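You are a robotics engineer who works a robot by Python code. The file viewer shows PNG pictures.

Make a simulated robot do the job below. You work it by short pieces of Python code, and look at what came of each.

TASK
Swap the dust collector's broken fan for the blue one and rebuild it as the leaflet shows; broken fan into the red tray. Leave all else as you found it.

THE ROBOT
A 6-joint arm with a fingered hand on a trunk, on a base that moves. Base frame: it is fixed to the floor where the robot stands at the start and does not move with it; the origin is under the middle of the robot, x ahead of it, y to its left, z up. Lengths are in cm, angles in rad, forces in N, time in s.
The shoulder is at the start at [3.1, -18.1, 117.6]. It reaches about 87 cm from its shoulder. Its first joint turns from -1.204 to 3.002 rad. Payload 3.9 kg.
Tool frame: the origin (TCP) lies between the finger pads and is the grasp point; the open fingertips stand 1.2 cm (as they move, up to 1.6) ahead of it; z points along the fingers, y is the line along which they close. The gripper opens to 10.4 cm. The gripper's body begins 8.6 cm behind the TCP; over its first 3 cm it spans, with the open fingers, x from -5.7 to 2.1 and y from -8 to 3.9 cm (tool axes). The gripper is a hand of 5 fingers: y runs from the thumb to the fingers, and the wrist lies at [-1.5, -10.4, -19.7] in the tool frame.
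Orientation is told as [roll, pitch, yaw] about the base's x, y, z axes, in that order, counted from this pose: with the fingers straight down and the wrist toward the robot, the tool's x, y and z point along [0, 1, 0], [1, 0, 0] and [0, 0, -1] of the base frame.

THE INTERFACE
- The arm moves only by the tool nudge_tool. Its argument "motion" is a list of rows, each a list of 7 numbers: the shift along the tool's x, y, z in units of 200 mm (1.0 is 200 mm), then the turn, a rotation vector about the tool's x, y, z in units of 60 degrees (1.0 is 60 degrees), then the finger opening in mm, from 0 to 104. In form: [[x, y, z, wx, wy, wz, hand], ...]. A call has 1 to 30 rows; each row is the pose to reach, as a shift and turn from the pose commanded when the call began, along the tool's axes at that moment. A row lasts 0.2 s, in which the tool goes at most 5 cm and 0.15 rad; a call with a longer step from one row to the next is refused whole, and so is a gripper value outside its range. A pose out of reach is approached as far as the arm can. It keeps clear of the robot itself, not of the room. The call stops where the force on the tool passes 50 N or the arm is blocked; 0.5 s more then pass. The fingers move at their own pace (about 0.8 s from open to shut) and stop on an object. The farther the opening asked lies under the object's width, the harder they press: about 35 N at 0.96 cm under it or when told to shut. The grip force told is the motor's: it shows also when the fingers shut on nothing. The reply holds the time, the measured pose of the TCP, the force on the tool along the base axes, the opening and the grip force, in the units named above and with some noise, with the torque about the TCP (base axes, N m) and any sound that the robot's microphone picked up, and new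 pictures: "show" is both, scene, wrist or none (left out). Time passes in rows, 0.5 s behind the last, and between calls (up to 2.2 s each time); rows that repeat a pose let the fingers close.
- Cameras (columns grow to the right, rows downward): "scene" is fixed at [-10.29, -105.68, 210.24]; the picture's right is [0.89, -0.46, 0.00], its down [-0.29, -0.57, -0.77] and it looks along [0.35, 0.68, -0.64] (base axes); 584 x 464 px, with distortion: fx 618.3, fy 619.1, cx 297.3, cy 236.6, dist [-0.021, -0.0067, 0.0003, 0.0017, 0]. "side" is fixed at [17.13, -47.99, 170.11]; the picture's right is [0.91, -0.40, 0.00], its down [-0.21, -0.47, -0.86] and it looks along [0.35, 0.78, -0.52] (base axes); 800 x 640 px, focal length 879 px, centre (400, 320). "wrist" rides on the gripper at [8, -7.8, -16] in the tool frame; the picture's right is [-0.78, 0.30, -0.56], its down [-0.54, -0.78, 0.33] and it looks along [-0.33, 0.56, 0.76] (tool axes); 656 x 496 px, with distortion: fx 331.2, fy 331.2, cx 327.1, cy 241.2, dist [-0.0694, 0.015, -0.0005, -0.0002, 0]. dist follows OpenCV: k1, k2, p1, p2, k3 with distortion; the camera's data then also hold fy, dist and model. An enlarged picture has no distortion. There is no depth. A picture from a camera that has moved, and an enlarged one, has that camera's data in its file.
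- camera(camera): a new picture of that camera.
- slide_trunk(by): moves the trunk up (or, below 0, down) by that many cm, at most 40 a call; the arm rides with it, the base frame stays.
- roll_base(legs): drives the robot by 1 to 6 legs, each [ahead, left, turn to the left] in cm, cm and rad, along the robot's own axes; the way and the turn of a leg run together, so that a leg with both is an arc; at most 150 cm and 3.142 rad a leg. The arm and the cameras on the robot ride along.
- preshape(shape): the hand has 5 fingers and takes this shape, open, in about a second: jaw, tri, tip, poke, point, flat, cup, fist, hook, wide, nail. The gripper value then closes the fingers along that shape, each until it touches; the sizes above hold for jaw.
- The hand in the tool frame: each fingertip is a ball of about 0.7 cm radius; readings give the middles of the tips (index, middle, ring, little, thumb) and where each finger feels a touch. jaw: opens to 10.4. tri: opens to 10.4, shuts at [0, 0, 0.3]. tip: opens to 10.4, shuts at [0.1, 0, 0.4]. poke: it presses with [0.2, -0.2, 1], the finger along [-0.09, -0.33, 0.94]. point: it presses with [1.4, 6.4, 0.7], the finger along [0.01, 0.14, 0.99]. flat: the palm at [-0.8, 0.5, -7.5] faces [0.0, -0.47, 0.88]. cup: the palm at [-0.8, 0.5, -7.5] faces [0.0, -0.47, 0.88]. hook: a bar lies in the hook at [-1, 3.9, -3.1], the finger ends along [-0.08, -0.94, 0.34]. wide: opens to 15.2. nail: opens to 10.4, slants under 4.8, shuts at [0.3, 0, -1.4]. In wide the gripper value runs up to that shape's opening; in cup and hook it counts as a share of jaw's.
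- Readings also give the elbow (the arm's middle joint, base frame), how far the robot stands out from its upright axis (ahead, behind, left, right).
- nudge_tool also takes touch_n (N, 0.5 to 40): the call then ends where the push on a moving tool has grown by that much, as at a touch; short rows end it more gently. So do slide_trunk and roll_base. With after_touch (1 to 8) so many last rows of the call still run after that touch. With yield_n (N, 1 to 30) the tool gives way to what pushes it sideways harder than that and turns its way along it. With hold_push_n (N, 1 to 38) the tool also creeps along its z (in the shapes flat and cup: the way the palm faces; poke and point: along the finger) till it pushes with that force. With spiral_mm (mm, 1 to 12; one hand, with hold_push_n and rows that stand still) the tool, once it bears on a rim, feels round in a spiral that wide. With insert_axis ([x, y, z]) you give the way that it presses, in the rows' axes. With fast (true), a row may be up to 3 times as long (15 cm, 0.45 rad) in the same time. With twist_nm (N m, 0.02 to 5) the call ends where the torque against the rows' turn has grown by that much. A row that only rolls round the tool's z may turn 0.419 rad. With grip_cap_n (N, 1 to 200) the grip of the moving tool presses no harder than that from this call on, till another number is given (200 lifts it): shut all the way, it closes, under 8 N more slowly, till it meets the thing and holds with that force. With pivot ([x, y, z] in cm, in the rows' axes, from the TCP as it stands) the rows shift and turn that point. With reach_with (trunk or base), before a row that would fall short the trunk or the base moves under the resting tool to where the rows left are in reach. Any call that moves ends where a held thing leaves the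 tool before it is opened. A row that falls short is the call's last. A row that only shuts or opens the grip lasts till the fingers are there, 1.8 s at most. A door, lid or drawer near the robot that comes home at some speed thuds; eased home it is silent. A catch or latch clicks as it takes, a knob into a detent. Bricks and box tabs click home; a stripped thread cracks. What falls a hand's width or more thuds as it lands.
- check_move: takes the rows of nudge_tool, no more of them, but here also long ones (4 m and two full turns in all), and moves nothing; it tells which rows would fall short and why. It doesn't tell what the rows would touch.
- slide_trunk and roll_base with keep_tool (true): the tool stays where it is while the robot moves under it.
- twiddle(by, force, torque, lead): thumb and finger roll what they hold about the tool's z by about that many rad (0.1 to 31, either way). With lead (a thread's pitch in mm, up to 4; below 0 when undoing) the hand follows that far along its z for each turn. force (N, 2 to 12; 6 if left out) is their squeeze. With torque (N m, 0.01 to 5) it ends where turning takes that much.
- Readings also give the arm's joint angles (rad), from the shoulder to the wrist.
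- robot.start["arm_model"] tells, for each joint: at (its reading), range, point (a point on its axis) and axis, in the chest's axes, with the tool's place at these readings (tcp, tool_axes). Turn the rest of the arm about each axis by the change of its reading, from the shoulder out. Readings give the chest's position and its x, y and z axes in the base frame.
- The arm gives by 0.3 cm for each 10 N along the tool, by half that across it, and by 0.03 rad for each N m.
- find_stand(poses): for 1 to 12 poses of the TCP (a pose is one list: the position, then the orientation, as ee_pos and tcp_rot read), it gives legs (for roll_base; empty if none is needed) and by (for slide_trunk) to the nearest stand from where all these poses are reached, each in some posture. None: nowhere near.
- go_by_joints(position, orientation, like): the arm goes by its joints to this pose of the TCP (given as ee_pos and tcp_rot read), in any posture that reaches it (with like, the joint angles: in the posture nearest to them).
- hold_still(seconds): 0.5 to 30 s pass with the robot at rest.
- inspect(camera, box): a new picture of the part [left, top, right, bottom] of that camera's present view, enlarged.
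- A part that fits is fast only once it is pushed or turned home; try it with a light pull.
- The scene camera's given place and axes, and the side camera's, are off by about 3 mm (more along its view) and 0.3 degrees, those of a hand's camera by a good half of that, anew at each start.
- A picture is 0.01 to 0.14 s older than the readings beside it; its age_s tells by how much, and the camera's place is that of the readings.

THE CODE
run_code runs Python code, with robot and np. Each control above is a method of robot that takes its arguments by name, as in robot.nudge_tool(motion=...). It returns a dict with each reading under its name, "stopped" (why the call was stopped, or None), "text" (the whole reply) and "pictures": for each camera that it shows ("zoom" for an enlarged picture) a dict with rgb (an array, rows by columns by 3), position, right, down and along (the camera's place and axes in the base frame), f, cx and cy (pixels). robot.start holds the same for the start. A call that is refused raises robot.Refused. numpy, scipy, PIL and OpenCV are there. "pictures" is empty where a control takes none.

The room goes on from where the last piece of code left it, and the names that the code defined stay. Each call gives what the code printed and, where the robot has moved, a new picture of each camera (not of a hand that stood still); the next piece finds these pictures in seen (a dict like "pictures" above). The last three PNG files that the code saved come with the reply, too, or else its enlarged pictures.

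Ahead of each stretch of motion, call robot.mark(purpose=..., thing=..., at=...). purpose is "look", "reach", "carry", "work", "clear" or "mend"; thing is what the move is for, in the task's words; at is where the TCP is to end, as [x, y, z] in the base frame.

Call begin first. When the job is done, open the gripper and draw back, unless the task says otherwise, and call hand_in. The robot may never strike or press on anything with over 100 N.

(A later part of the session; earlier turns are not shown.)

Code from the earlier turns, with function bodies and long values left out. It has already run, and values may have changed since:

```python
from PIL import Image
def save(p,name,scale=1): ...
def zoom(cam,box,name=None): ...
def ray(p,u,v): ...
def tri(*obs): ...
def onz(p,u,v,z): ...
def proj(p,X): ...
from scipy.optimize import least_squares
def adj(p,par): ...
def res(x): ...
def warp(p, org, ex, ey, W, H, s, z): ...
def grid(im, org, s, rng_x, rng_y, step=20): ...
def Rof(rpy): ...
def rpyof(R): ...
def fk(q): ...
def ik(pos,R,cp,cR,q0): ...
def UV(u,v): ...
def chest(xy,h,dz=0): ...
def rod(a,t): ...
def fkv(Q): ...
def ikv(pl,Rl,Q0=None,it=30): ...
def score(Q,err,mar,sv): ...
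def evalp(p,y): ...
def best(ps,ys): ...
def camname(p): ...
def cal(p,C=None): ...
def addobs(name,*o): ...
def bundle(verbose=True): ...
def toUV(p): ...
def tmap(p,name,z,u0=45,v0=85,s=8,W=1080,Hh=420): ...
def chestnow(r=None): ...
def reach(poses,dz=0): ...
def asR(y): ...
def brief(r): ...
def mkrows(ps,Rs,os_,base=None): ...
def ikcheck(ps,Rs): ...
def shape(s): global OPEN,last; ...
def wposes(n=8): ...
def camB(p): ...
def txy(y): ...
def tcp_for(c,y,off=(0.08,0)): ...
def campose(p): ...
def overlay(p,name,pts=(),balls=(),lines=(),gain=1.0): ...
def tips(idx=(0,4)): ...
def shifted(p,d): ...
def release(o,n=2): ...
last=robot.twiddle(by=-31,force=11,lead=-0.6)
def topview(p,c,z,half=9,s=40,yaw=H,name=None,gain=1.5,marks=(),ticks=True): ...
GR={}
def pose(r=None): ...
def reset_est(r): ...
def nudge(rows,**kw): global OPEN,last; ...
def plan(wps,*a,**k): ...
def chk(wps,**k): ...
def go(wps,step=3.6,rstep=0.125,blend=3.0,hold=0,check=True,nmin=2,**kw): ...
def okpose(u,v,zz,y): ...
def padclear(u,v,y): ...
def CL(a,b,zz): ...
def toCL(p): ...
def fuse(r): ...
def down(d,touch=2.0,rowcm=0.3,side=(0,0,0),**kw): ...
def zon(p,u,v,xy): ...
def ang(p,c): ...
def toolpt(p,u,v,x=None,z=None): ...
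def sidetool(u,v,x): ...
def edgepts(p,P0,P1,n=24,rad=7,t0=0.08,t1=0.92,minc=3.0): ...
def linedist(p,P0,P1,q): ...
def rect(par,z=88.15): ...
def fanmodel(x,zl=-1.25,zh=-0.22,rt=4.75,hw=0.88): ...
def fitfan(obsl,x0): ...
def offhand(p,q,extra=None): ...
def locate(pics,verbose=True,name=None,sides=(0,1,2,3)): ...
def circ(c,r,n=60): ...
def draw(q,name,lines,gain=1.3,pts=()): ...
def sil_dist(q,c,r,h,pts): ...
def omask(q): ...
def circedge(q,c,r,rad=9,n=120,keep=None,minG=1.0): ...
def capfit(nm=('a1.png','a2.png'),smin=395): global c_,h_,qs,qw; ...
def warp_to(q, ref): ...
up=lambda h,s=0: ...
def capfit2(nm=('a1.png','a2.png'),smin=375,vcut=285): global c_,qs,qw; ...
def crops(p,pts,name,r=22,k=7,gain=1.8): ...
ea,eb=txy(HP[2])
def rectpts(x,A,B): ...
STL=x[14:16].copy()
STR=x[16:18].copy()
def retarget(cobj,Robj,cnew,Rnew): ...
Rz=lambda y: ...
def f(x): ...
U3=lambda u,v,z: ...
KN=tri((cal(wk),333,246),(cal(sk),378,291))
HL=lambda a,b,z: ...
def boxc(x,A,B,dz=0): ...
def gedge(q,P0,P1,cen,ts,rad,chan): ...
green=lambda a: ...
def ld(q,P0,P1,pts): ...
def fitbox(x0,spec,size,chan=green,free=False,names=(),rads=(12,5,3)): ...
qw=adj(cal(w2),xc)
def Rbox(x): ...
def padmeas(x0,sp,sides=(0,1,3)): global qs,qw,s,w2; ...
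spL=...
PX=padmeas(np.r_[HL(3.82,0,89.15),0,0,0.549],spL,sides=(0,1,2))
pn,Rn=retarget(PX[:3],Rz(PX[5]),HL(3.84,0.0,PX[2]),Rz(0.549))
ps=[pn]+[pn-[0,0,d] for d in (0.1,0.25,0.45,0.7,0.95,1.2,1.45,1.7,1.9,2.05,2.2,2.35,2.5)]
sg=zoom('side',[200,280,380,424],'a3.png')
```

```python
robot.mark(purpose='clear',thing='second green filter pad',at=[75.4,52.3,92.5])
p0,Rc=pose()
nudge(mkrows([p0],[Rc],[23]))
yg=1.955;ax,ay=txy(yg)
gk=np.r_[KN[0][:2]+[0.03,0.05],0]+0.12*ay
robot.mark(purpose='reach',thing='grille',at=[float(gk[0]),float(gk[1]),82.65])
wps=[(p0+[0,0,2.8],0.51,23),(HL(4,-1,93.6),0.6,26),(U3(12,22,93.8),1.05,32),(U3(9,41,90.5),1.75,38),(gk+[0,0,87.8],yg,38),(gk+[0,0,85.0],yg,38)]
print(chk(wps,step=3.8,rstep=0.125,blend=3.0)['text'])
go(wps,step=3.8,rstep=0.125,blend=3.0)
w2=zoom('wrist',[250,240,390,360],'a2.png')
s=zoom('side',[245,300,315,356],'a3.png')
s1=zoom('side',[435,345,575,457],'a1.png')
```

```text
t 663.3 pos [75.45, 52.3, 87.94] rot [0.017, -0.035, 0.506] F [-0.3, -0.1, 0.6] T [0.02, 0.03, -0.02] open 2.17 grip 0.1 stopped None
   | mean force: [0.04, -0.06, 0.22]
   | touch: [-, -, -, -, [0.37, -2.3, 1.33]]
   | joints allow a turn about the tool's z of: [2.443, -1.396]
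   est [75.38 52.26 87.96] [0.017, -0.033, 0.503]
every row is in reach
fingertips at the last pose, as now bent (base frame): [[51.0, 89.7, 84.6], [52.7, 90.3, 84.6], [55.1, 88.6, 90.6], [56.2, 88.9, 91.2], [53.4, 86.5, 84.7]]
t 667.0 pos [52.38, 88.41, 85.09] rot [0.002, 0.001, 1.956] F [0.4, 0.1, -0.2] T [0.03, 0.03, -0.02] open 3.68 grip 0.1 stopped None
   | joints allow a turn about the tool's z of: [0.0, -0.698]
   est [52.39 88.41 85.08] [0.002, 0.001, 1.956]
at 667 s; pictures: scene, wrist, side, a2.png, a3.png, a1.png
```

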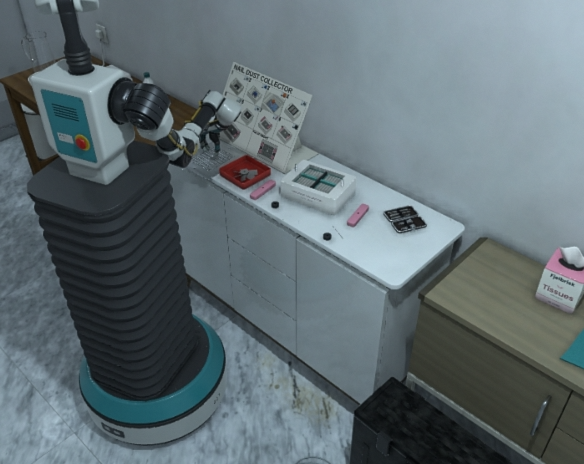

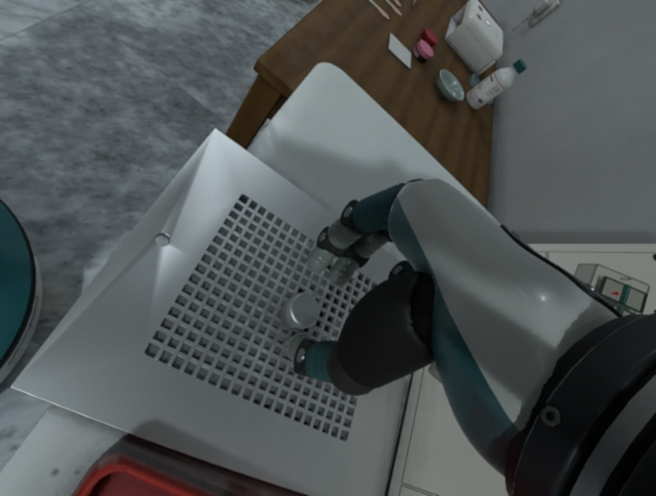

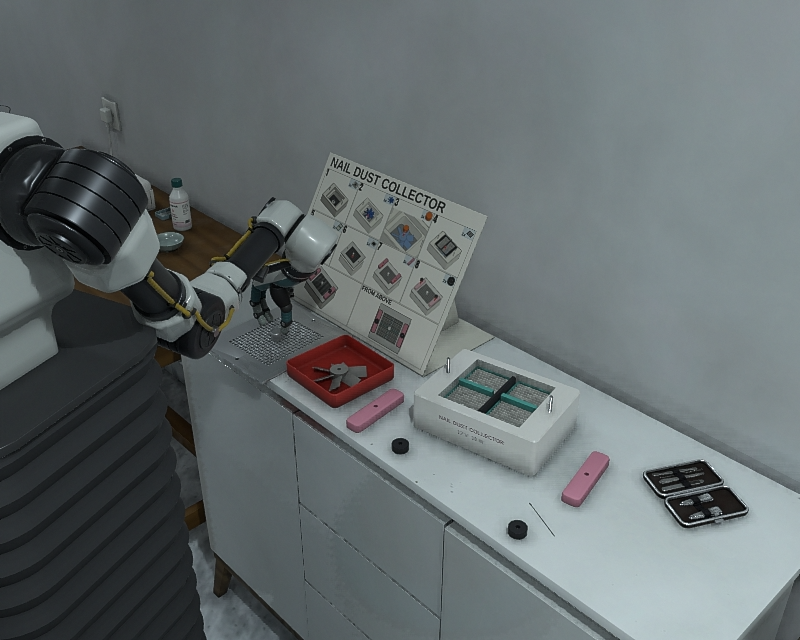

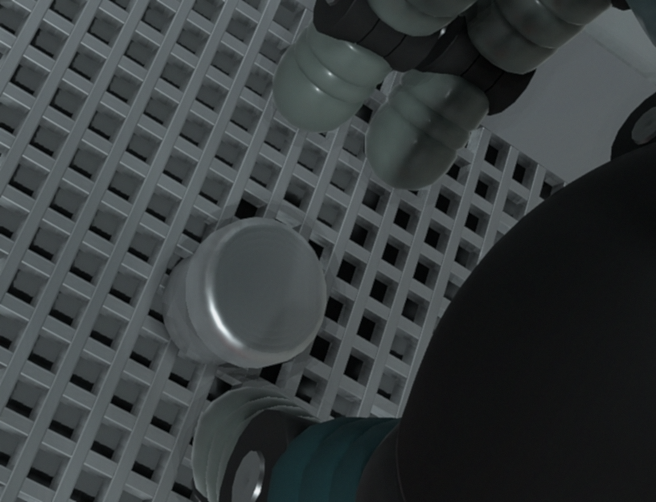

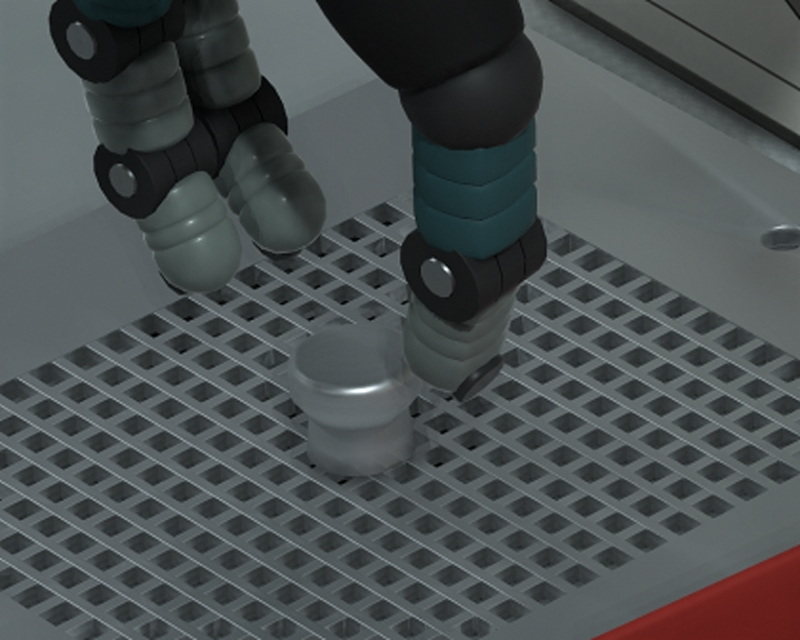

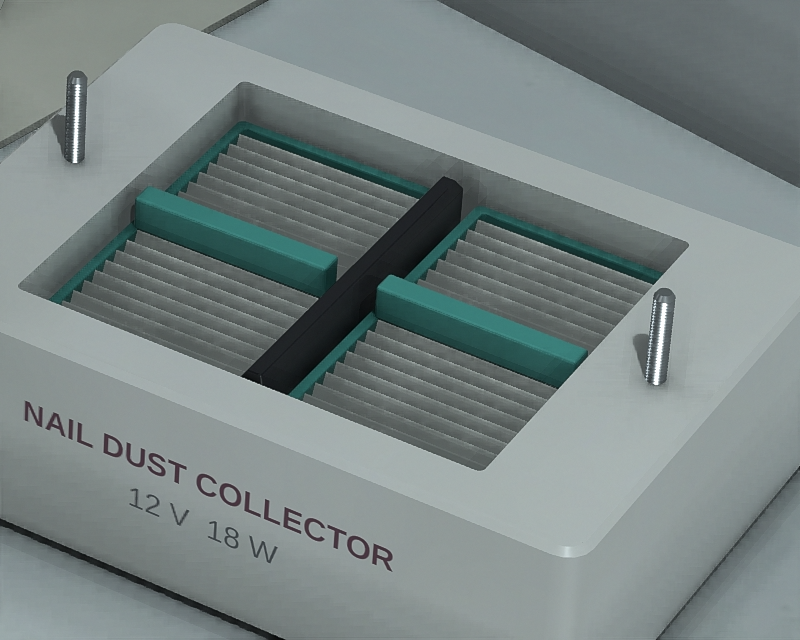

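```python
k3,r_=tri((cal(w2),268,290),(cal(s),352,360));pp,Rr=campose(w2);kt=Rr.T@(k3-pp);print(k3,r_,kt)
d=k3+0.12*ay-pp;d[2]=0;d=np.clip(d,-0.3,0.3)*0.9;print(d)
dz=(pp[2]-k3[2])+0.62
print(dz)
down(dz,touch=1.8,rowcm=0.35,side=tuple(d))
p0,Rc=pose()
nudge(mkrows([p0]*3,[Rc]*3,[0,0,0]),grip_cap_n=13)
w2=zoom('wrist',[250,240,390,360],'a2.png')
s=zoom('side',[245,300,315,356],'a3.png')
```

```text
[52.56 88.28 83.28] [0.07, 0.07] [ 0.14 -0.05  1.74]
[-0.13  0.01  0.  ]
2.3586788292478174
t 668.9 pos [52.48, 88.58, 82.68] rot [0.002, 0.001, 1.956] F [-0.9, -0.4, 0.7] T [-0.02, 0.0, 0.01] open 3.7 grip 0.1 stopped None
   | touch: [-, -, -, -, [0.26, -3.07, 1.14]]
   | joints allow a turn about the tool's z of: [0.0, -0.524]
   est [52.41 88.53 82.69] [0.002, 0.001, 1.956]
t 670.0 pos [52.48, 88.44, 82.62] rot [0.0, 0.005, 1.957] F [0.4, -0.7, 3.5] T [-0.08, -0.01, 0.01] open 0.87 grip 3.0 stopped None
   | mean force: [0.26, -0.8, 2.06]
   | touch: [[0.64, 0.84, 0.21], [-0.68, 0.87, 0.06], -, -, [0.21, -1.91, 0.92]]
   | joints allow a turn about the tool's z of: [0.0, -0.524]
   est [52.41 88.53 82.69] [0.002, 0.001, 1.956]
at 670 s; pictures: scene, wrist, side, a2.png, a3.png
```

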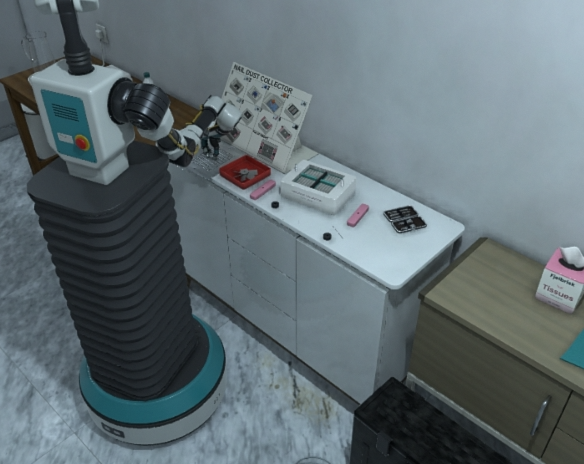

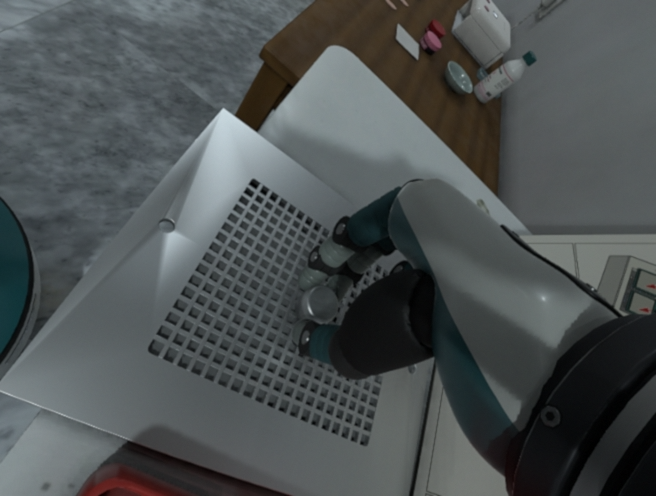

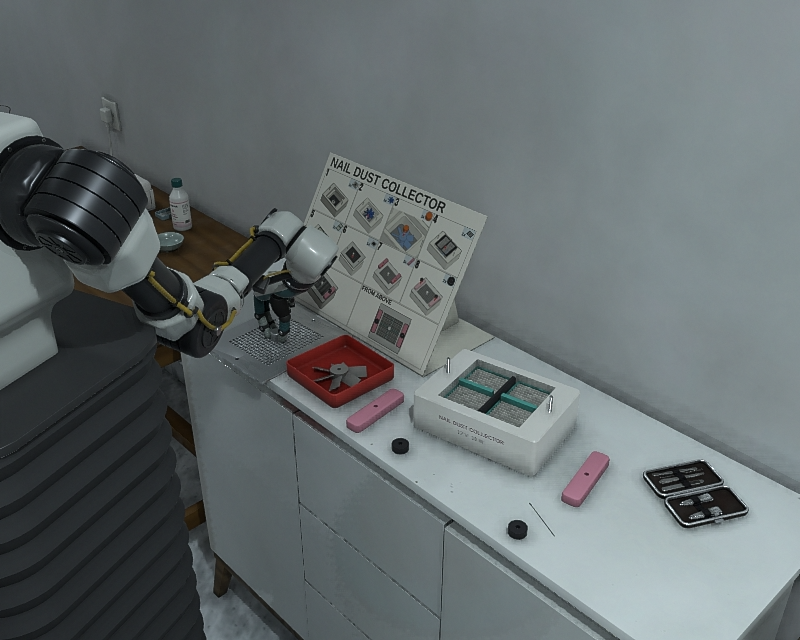

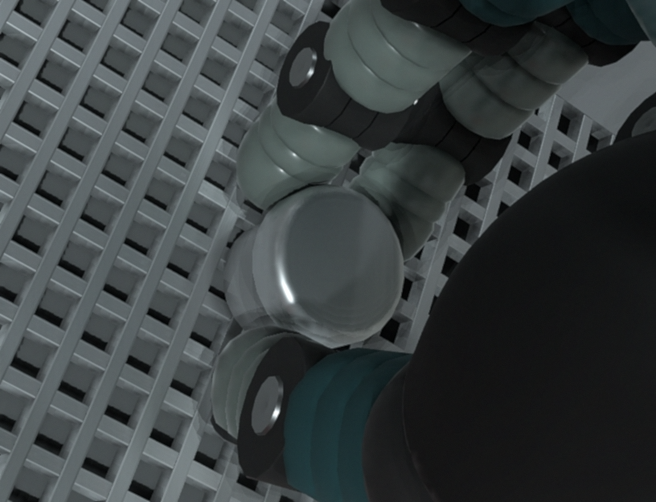

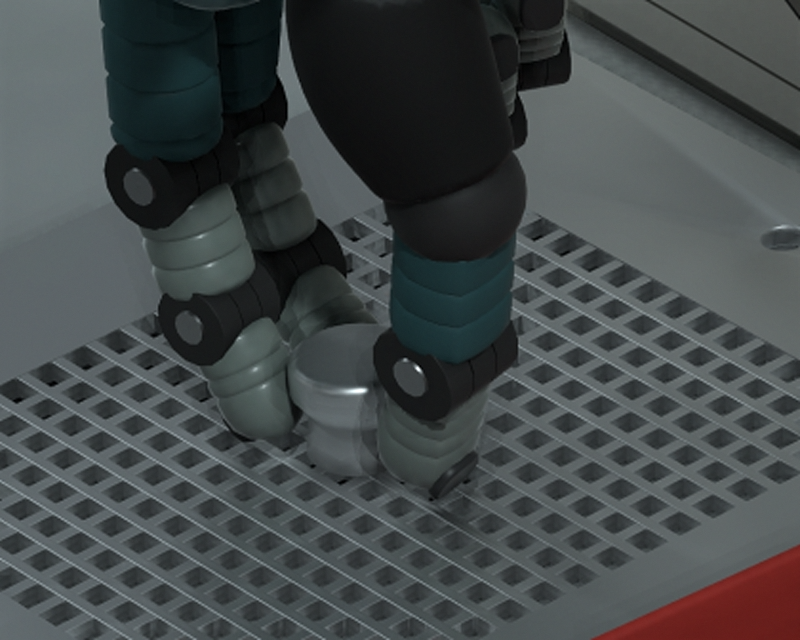

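```python
p0,Rc=pose()
nudge(mkrows([p0+[0,0,0.22]]*5,[Rc]*5,[0]*5))
print(last['fingertips'])
w2=zoom('wrist',[250,240,390,360],'a2.png')
s=zoom('side',[245,300,315,356],'a3.png')
```

```text
t 671.1 pos [52.36, 88.49, 82.55] rot [0.004, 0.004, 1.954] F [0.3, -0.2, -2.2] T [-0.02, 0.0, 0.02] open 0.98 grip 12.4 stopped None
   | mean force: [0.22, -0.41, -2.08]
   | touch: [[0.6, 0.98, 0.3], [-0.6, 0.85, 0.12], -, -, [0.02, -1.19, 0.33]]
   | joints allow a turn about the tool's z of: [0.0, -0.524]
   est [52.38 88.5  82.67] [0.003, 0.003, 1.955]
[[0.92, 1.07, 0.43], [-0.93, 1.08, 0.43], [-2.45, -0.69, -6.23], [-3.57, -0.72, -6.83], [-0.06, -1.48, 0.32]]
at 671 s; pictures: scene, wrist, side, a2.png, a3.png
```

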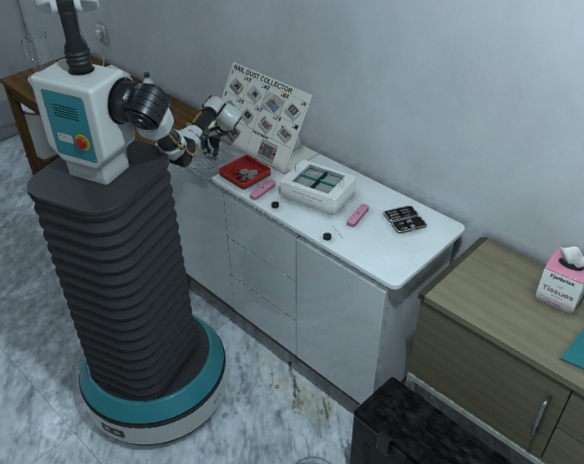

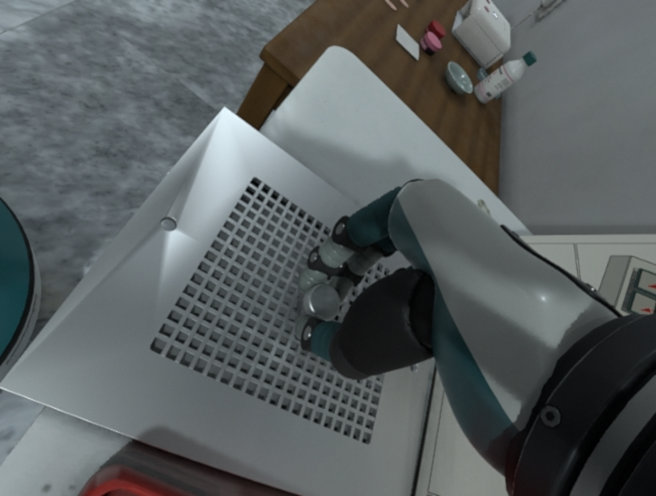

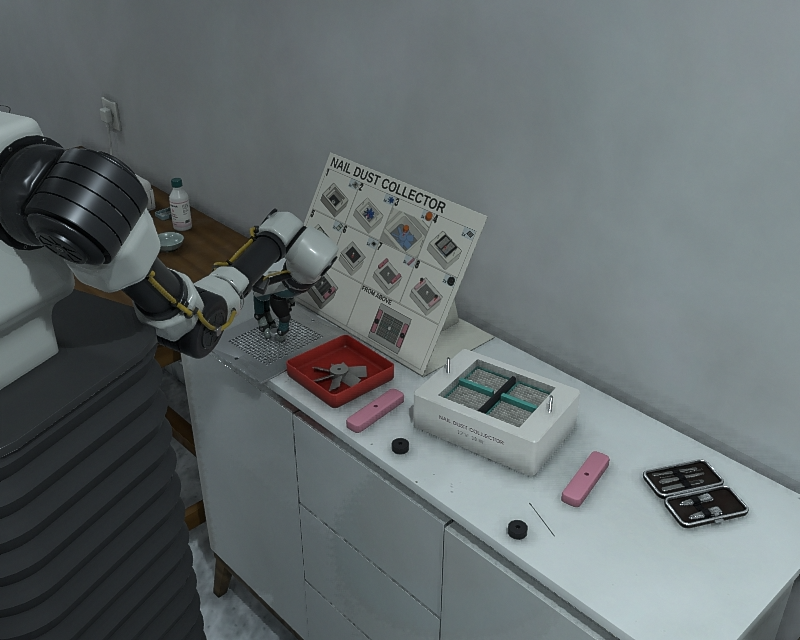

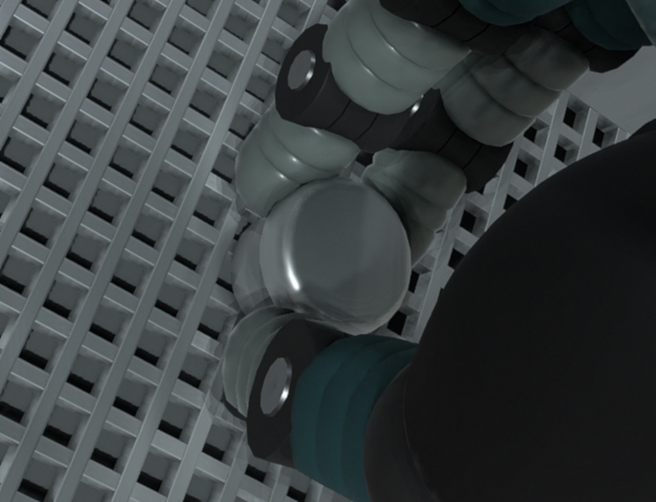

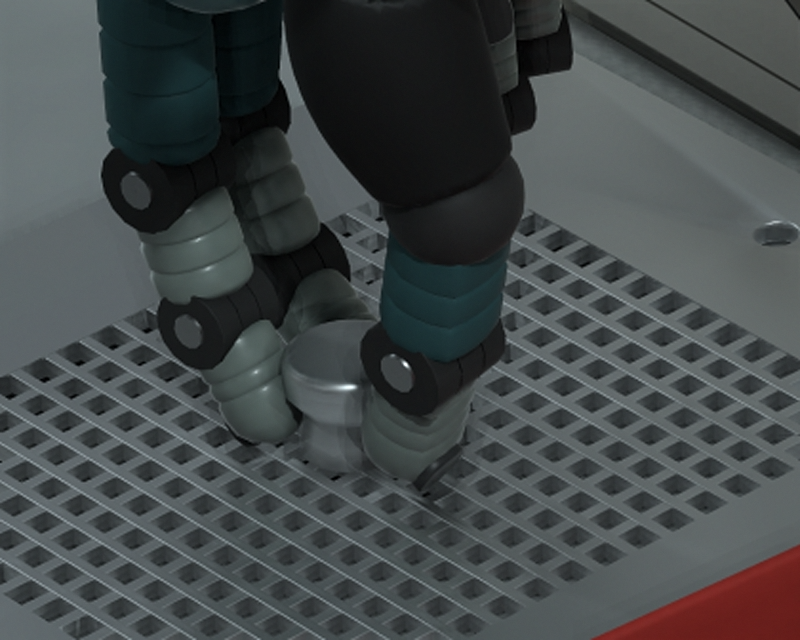

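```python
SM=np.r_[(STL+STR)/2,0];ys=0.552
robot.mark(purpose='carry',thing='grille',at=[float(SM[0]),float(SM[1]),89.7])
p0,Rc=pose()
wps=[(p0+[0,0,2],1.955,None),(p0+[0,0,6.5],1.955,None),(U3(7.6,41,92.8),1.65,None),(U3(7.8,27,95.2),1.2,None),(U3(9.2,12,95.2),0.8,None),(SM+0.2*eb+[0,0,95.0],ys,None)]
ps,Rs,os_=plan(wps,2.5,0.09,3.0,2);print(len(ps))
print(chk(wps,step=2.5,rstep=0.09,blend=3.0)['text'])
```

```text
25
every row is in reach
fingertips at the last pose, as now bent (base frame): [[78.0, 50.4, 94.7], [79.0, 48.9, 94.7], [78.3, 46.6, 101.3], [78.9, 45.6, 101.8], [76.3, 48.3, 94.7]]
at 671 s; pictures: scene, wrist, side
```

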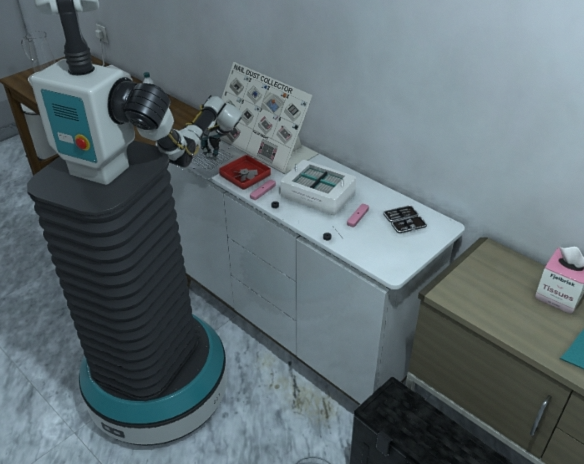

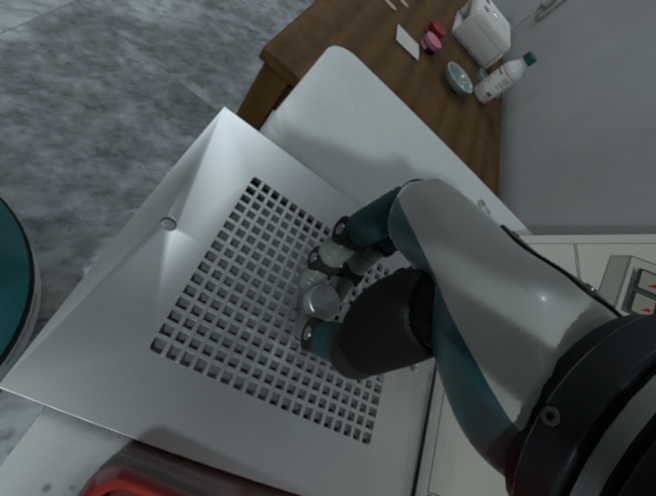

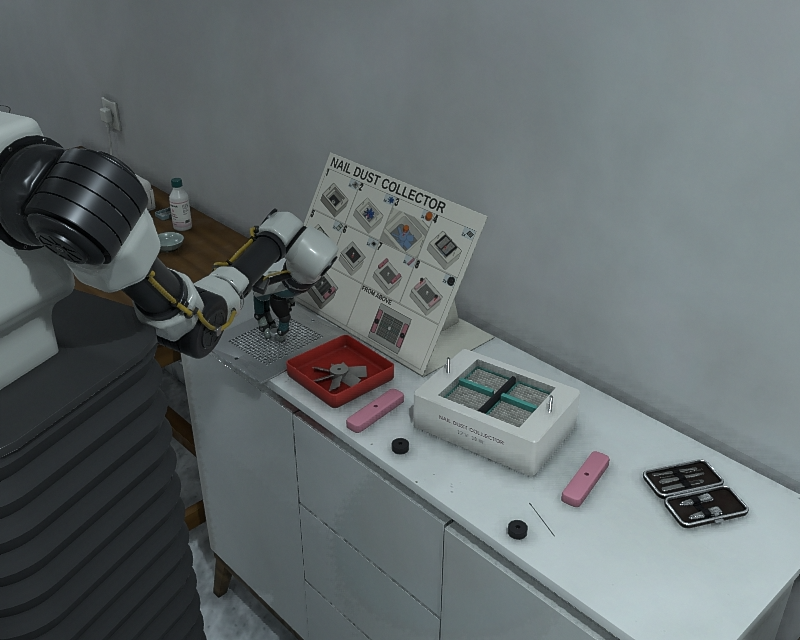

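```python
wps=wps+[(SM+0.2*eb+[0,0,93.7],ys,None)]
go(wps,step=2.5,rstep=0.09,blend=2.5,hold=2)
w2=zoom('wrist',[0,80,460,496],'a2.png')
s=zoom('side',[405,315,595,467],'a3.png')
```

```text
t 676.6 pos [77.69, 49.1, 93.8] rot [-0.003, -0.003, 0.557] F [-0.3, -0.4, -2.6] T [-0.01, -0.04, 0.0] open 0.96 grip 13.2 stopped None
   | mean force: [0.42, 0.05, -2.73]
   | touch: [[0.62, 1.0, 0.29], [-0.79, 0.79, 0.27], -, -, [0.04, -1.16, 0.29]]
   | joints allow a turn about the tool's z of: [2.443, -1.396]
   est [77.68 49.11 93.79] [-0.003, -0.003, 0.556]
at 677 s; pictures: scene, wrist, side, a2.png, a3.png
```

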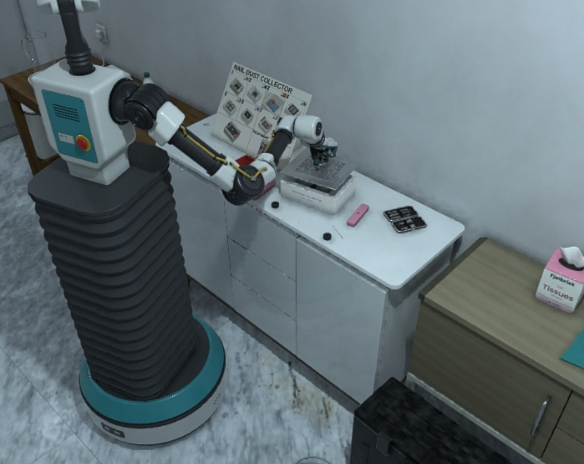

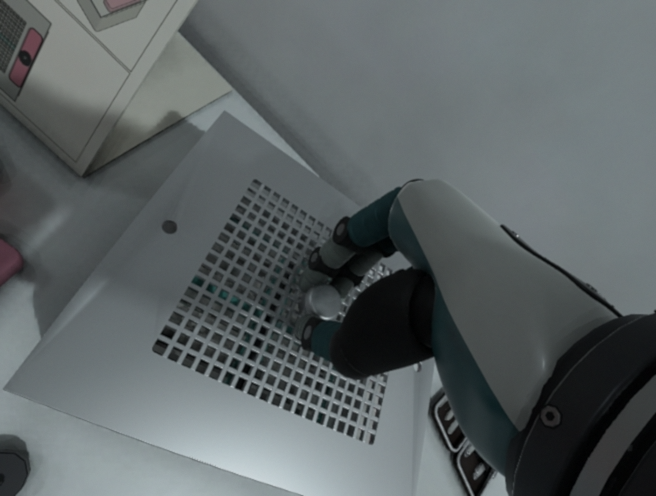

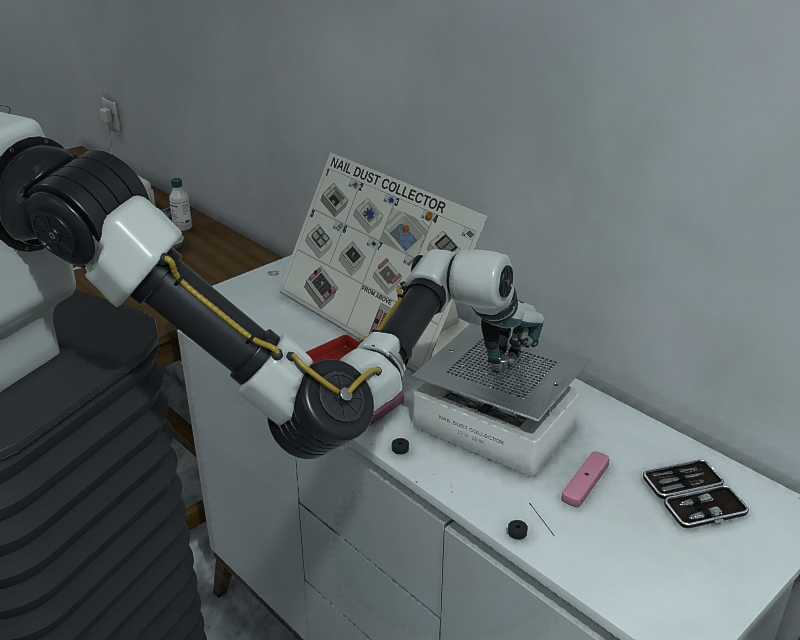

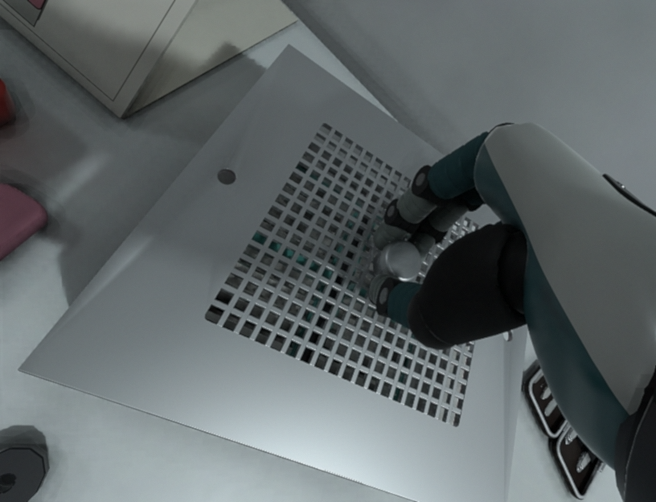

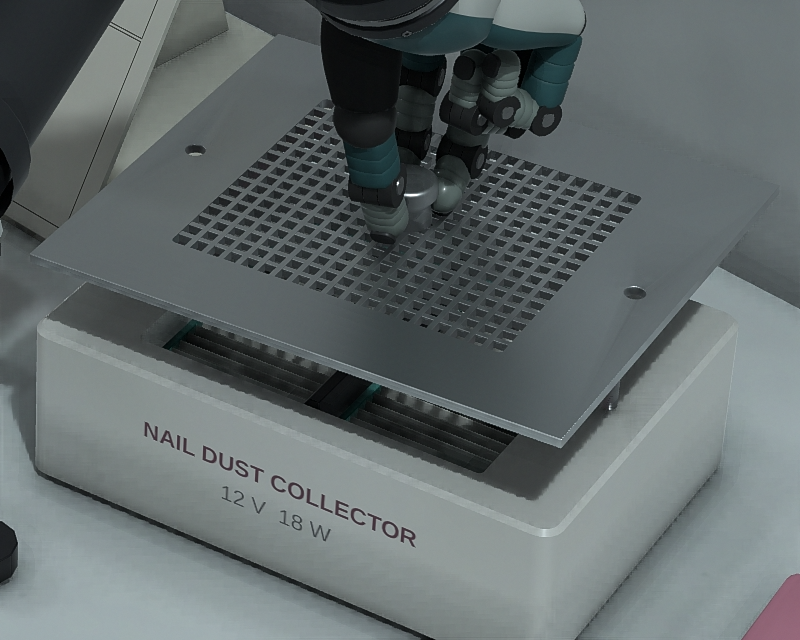

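```python
PW=[(226,176),(509,335),(290,45),(18,370),(205,319),(325,122),(458,428),(8,480)]
PS=[(195,150),(635,292),(277,34),(31,256),(171,241),(326,99),(503,352),(563,442),(777,186),(643,198),(613,408),(0,0)]
crops(w2,PW,'a1.png',gain=1.3);crops(s,PS,'a2.png',gain=1.3)
```

```text
at 677 s; pictures: a1.png, a2.png
```

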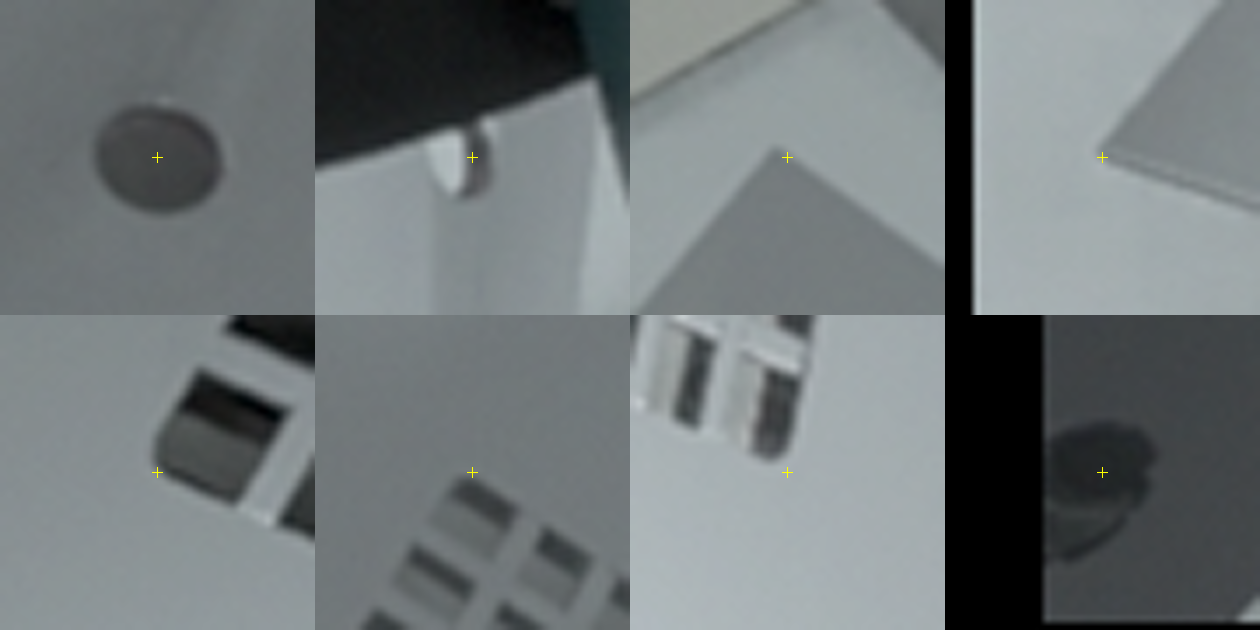

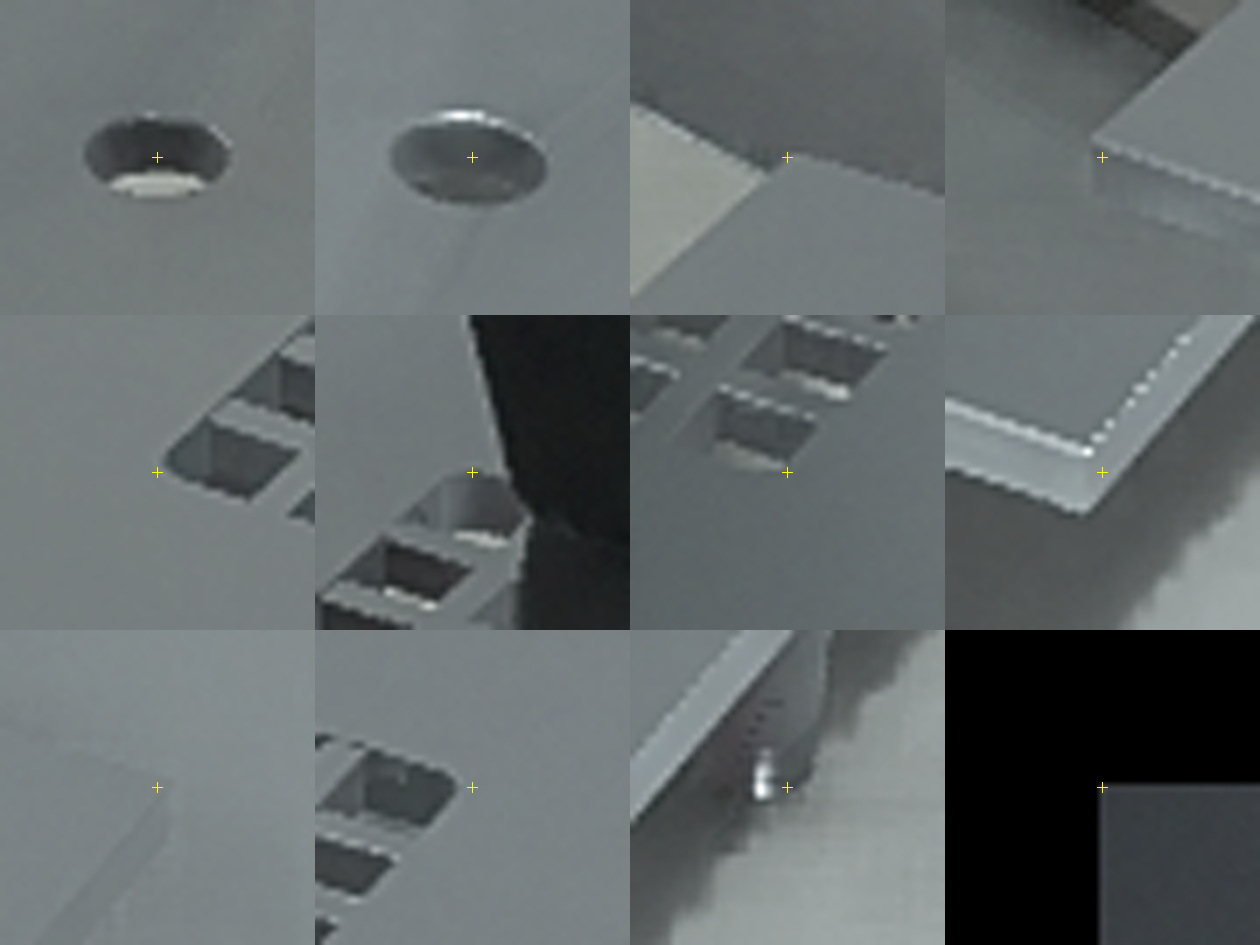

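```python
qw_old=qw
sl=zoom('side',[380,330,500,466])
print(sl['rgb'].shape)
save(sl,'a3.png')
crops(qw_old,[(120,112),(268,2)],'a1.png',gain=1.6);crops(w2,[(122,118),(297,21),(8,478),(47,215)],'a2.png',gain=1.6)
```

```text
(640, 800, 3)
at 677 s; pictures: a3.png, a1.png, a2.png
```

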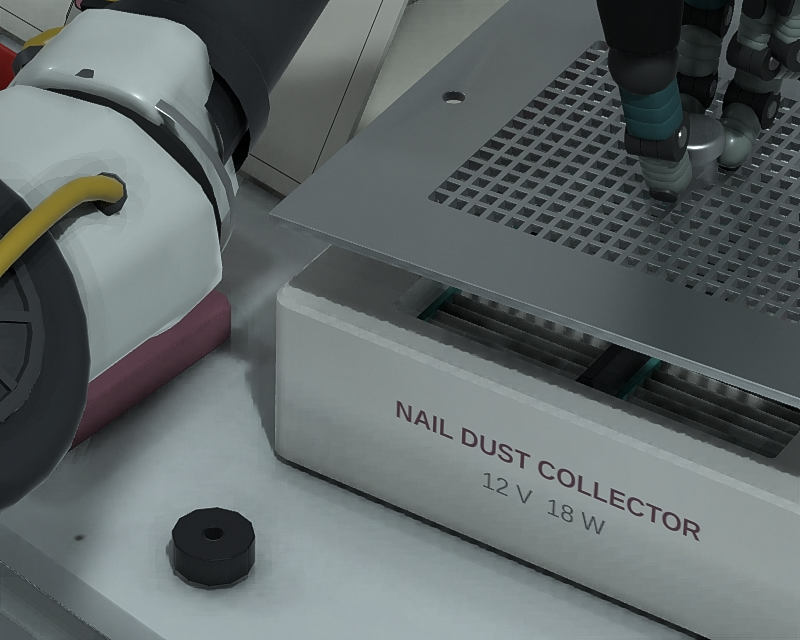

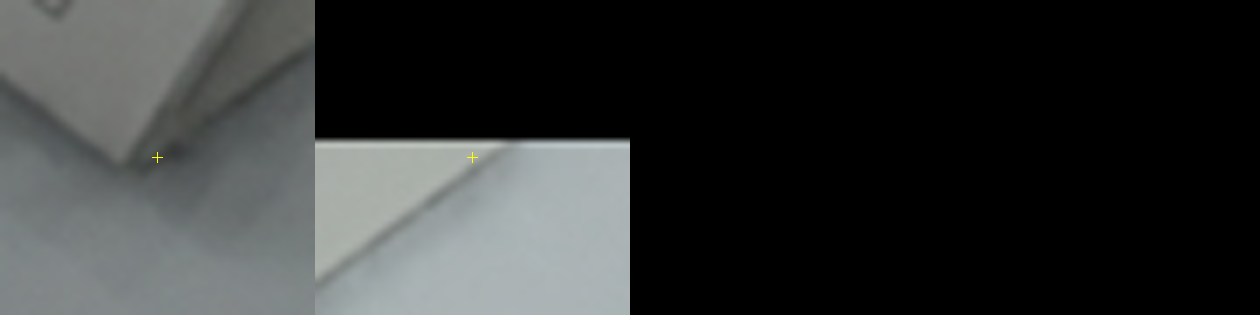

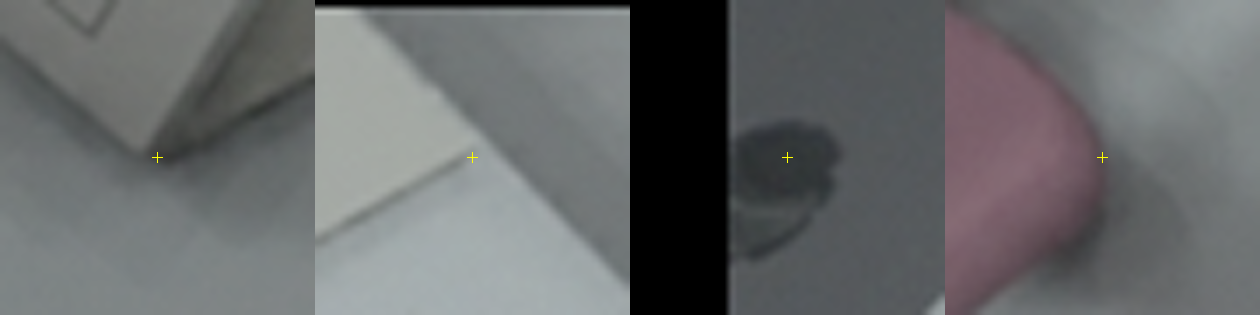

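```python
LM1=onz(qw_old,115,113.3,81.4);LM2=onz(cal(sl),213.5,533,82.4);print(LM1,LM2)
hd=np.linalg.norm(STL-STR)/2
def grillefit(w2,s,PW,PS,LMS,x0):
    loc=lambda x:{'hl':(hd,0),'hr':(-hd,0),'bl':(x[12],x[13]),'fl':(x[12],-x[13]),'fr':(-x[12],-x[13]),'br':(-x[12],x[13])}
    def P(x,k):
        a,b=loc(x)[k];return x[:3]+Rbox(x)@np.array([b,a,0])
    def f(x):
        q=adj(cal(w2),x[6:12])
        r=[(proj(q,P(x,k))-v)/0.6*(w2['f']/340)**-0.5 for k,v in PW.items()]+[(proj(cal(s),P(x,k))-v)/0.8 for k,v in PS.items()]+[(proj(q,X_)-v)/sg_ for X_,v,sg_ in LMS]
        return np.r_[np.concatenate(r),x[6:9]/0.0015,x[9:12]/0.12,(x[12:]-[10.8,9.3])/0.1]
    S=least_squares(f,np.r_[x0,np.zeros(6),10.8,9.3]);x=S.x
    print('pose',x[:6].round(4).tolist(),'corr',x[9:12].round(3),'half',x[12:].round(3),'rms',np.sqrt((S.fun**2).mean()).round(2))
    for k,St in(('hl',STL),('hr',STR)):
        d=P(x,k)-np.r_[St,91.0];print(k,'hole-stud a,b,z(top of plate)',round(d@ea,3),round(d@eb,3),round(d[2],2))
    return x
GG=grillefit(w2,s,{'hl':(226.2,176.2),'hr':(507.3,333.5),'bl':(288.6,43.6),'fl':(18,368.8)},
 {'hl':(195,150),'hr':(634.6,292.2),'bl':(277,33),'fl':(29.7,253),'fr':(561.2,439.3),'br':(779.3,185)},
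 [(LM1,(120,117.8),1.0),(LM2,(7.3,479),1.0)],np.r_[77.5,49.1,92.6,0,0,0.55])
```

```text
[72.43 66.26 81.4 ] [60.87 50.   82.4 ]
pose [77.8132, 49.1082, 92.6831, -0.0094, -0.0311, 0.5629] corr [-0.01 -0.    0.22] half [10.78  9.15] rms 0.95
hl hole-stud a,b,z(top of plate) -0.294 0.293 1.4
hr hole-stud a,b,z(top of plate) -0.284 0.491 1.97
at 677 s; pictures: none, as the robot has not moved
```

```python
pn,Rn=retarget(GG[:3],Rbox(GG),SM+[0,0,91.65],Rz(ys))
go([(pn,rpyof(Rn),None)],step=0.35,rstep=0.012,hold=2)
w2=zoom('wrist',[0,80,460,496],'a2.png')
s=zoom('side',[405,315,595,467],'a3.png')
wh=zoom('wrist',[130,195,210,255],'a1.png')
```

```text
t 678.1 pos [77.33, 49.18, 92.79] rot [0.027, 0.007, 0.546] F [0.6, 0.4, -2.5] T [-0.02, 0.01, 0.0] open 0.96 grip 13.0 stopped None
   | mean force: [0.02, 0.23, -3.4]
   | touch: [[0.64, 0.92, 0.3], [-0.82, 0.74, 0.28], -, -, [-0.02, -1.17, 0.23]]
   | joints allow a turn about the tool's z of: [2.443, -1.396]
   est [77.3  49.16 92.78] [0.028, 0.007, 0.546]
at 678 s; pictures: scene, wrist, side, a2.png, a3.png, a1.png
```

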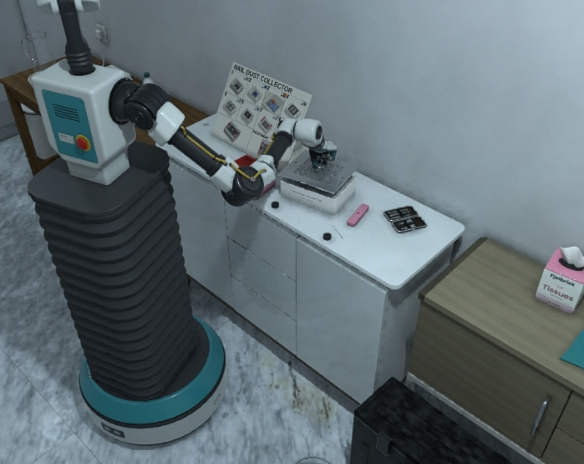

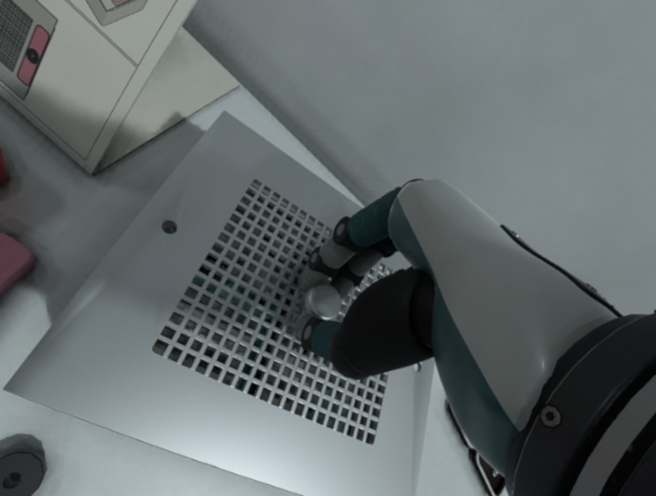

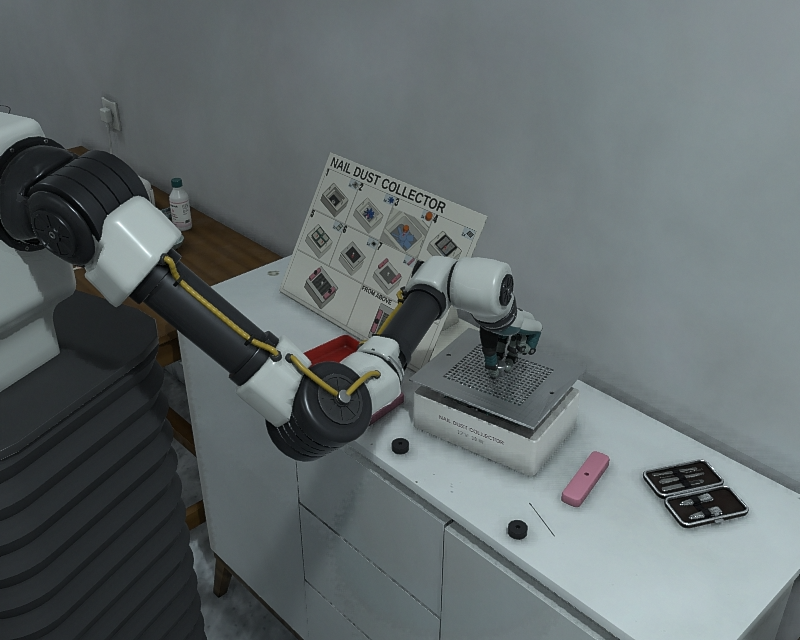

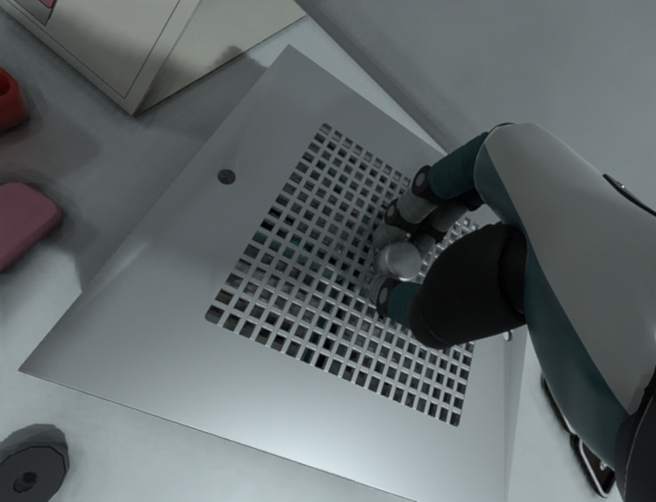

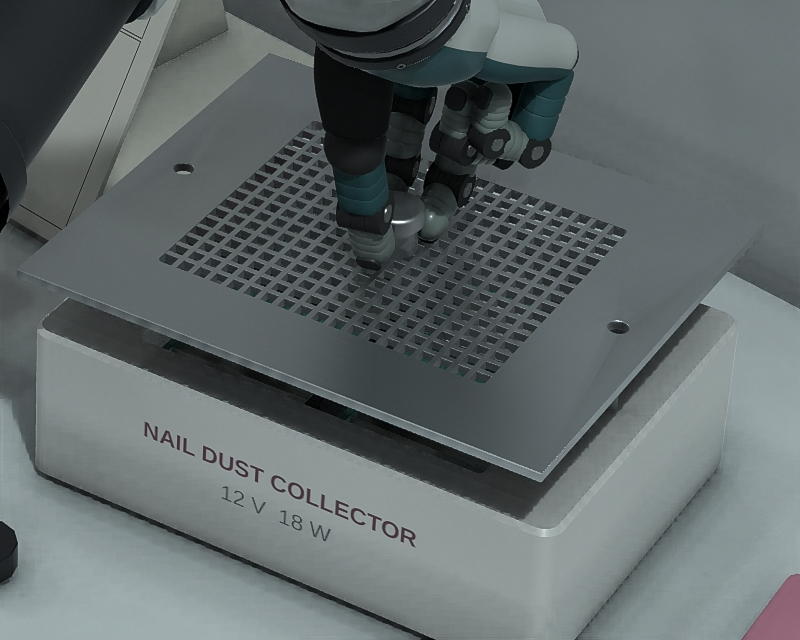

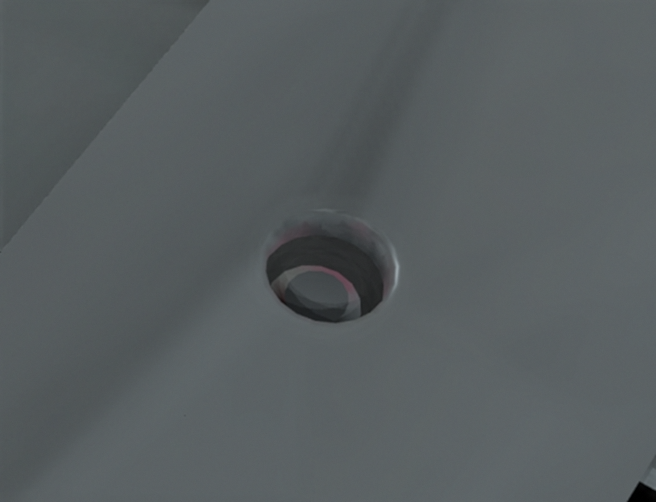

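```python
PW=[(226.2,176.5),(507.3,333.5),(288.6,44),(18,369),(133,115),(28,478)]
PS=[(184,168),(618,327),(268,54),(18,272),(543,473),(764,226)]
crops(w2,PW,'a1.png',gain=1.3);crops(s,PS,'a2.png',gain=1.3)
```

```text
at 678 s; pictures: a1.png, a2.png
```

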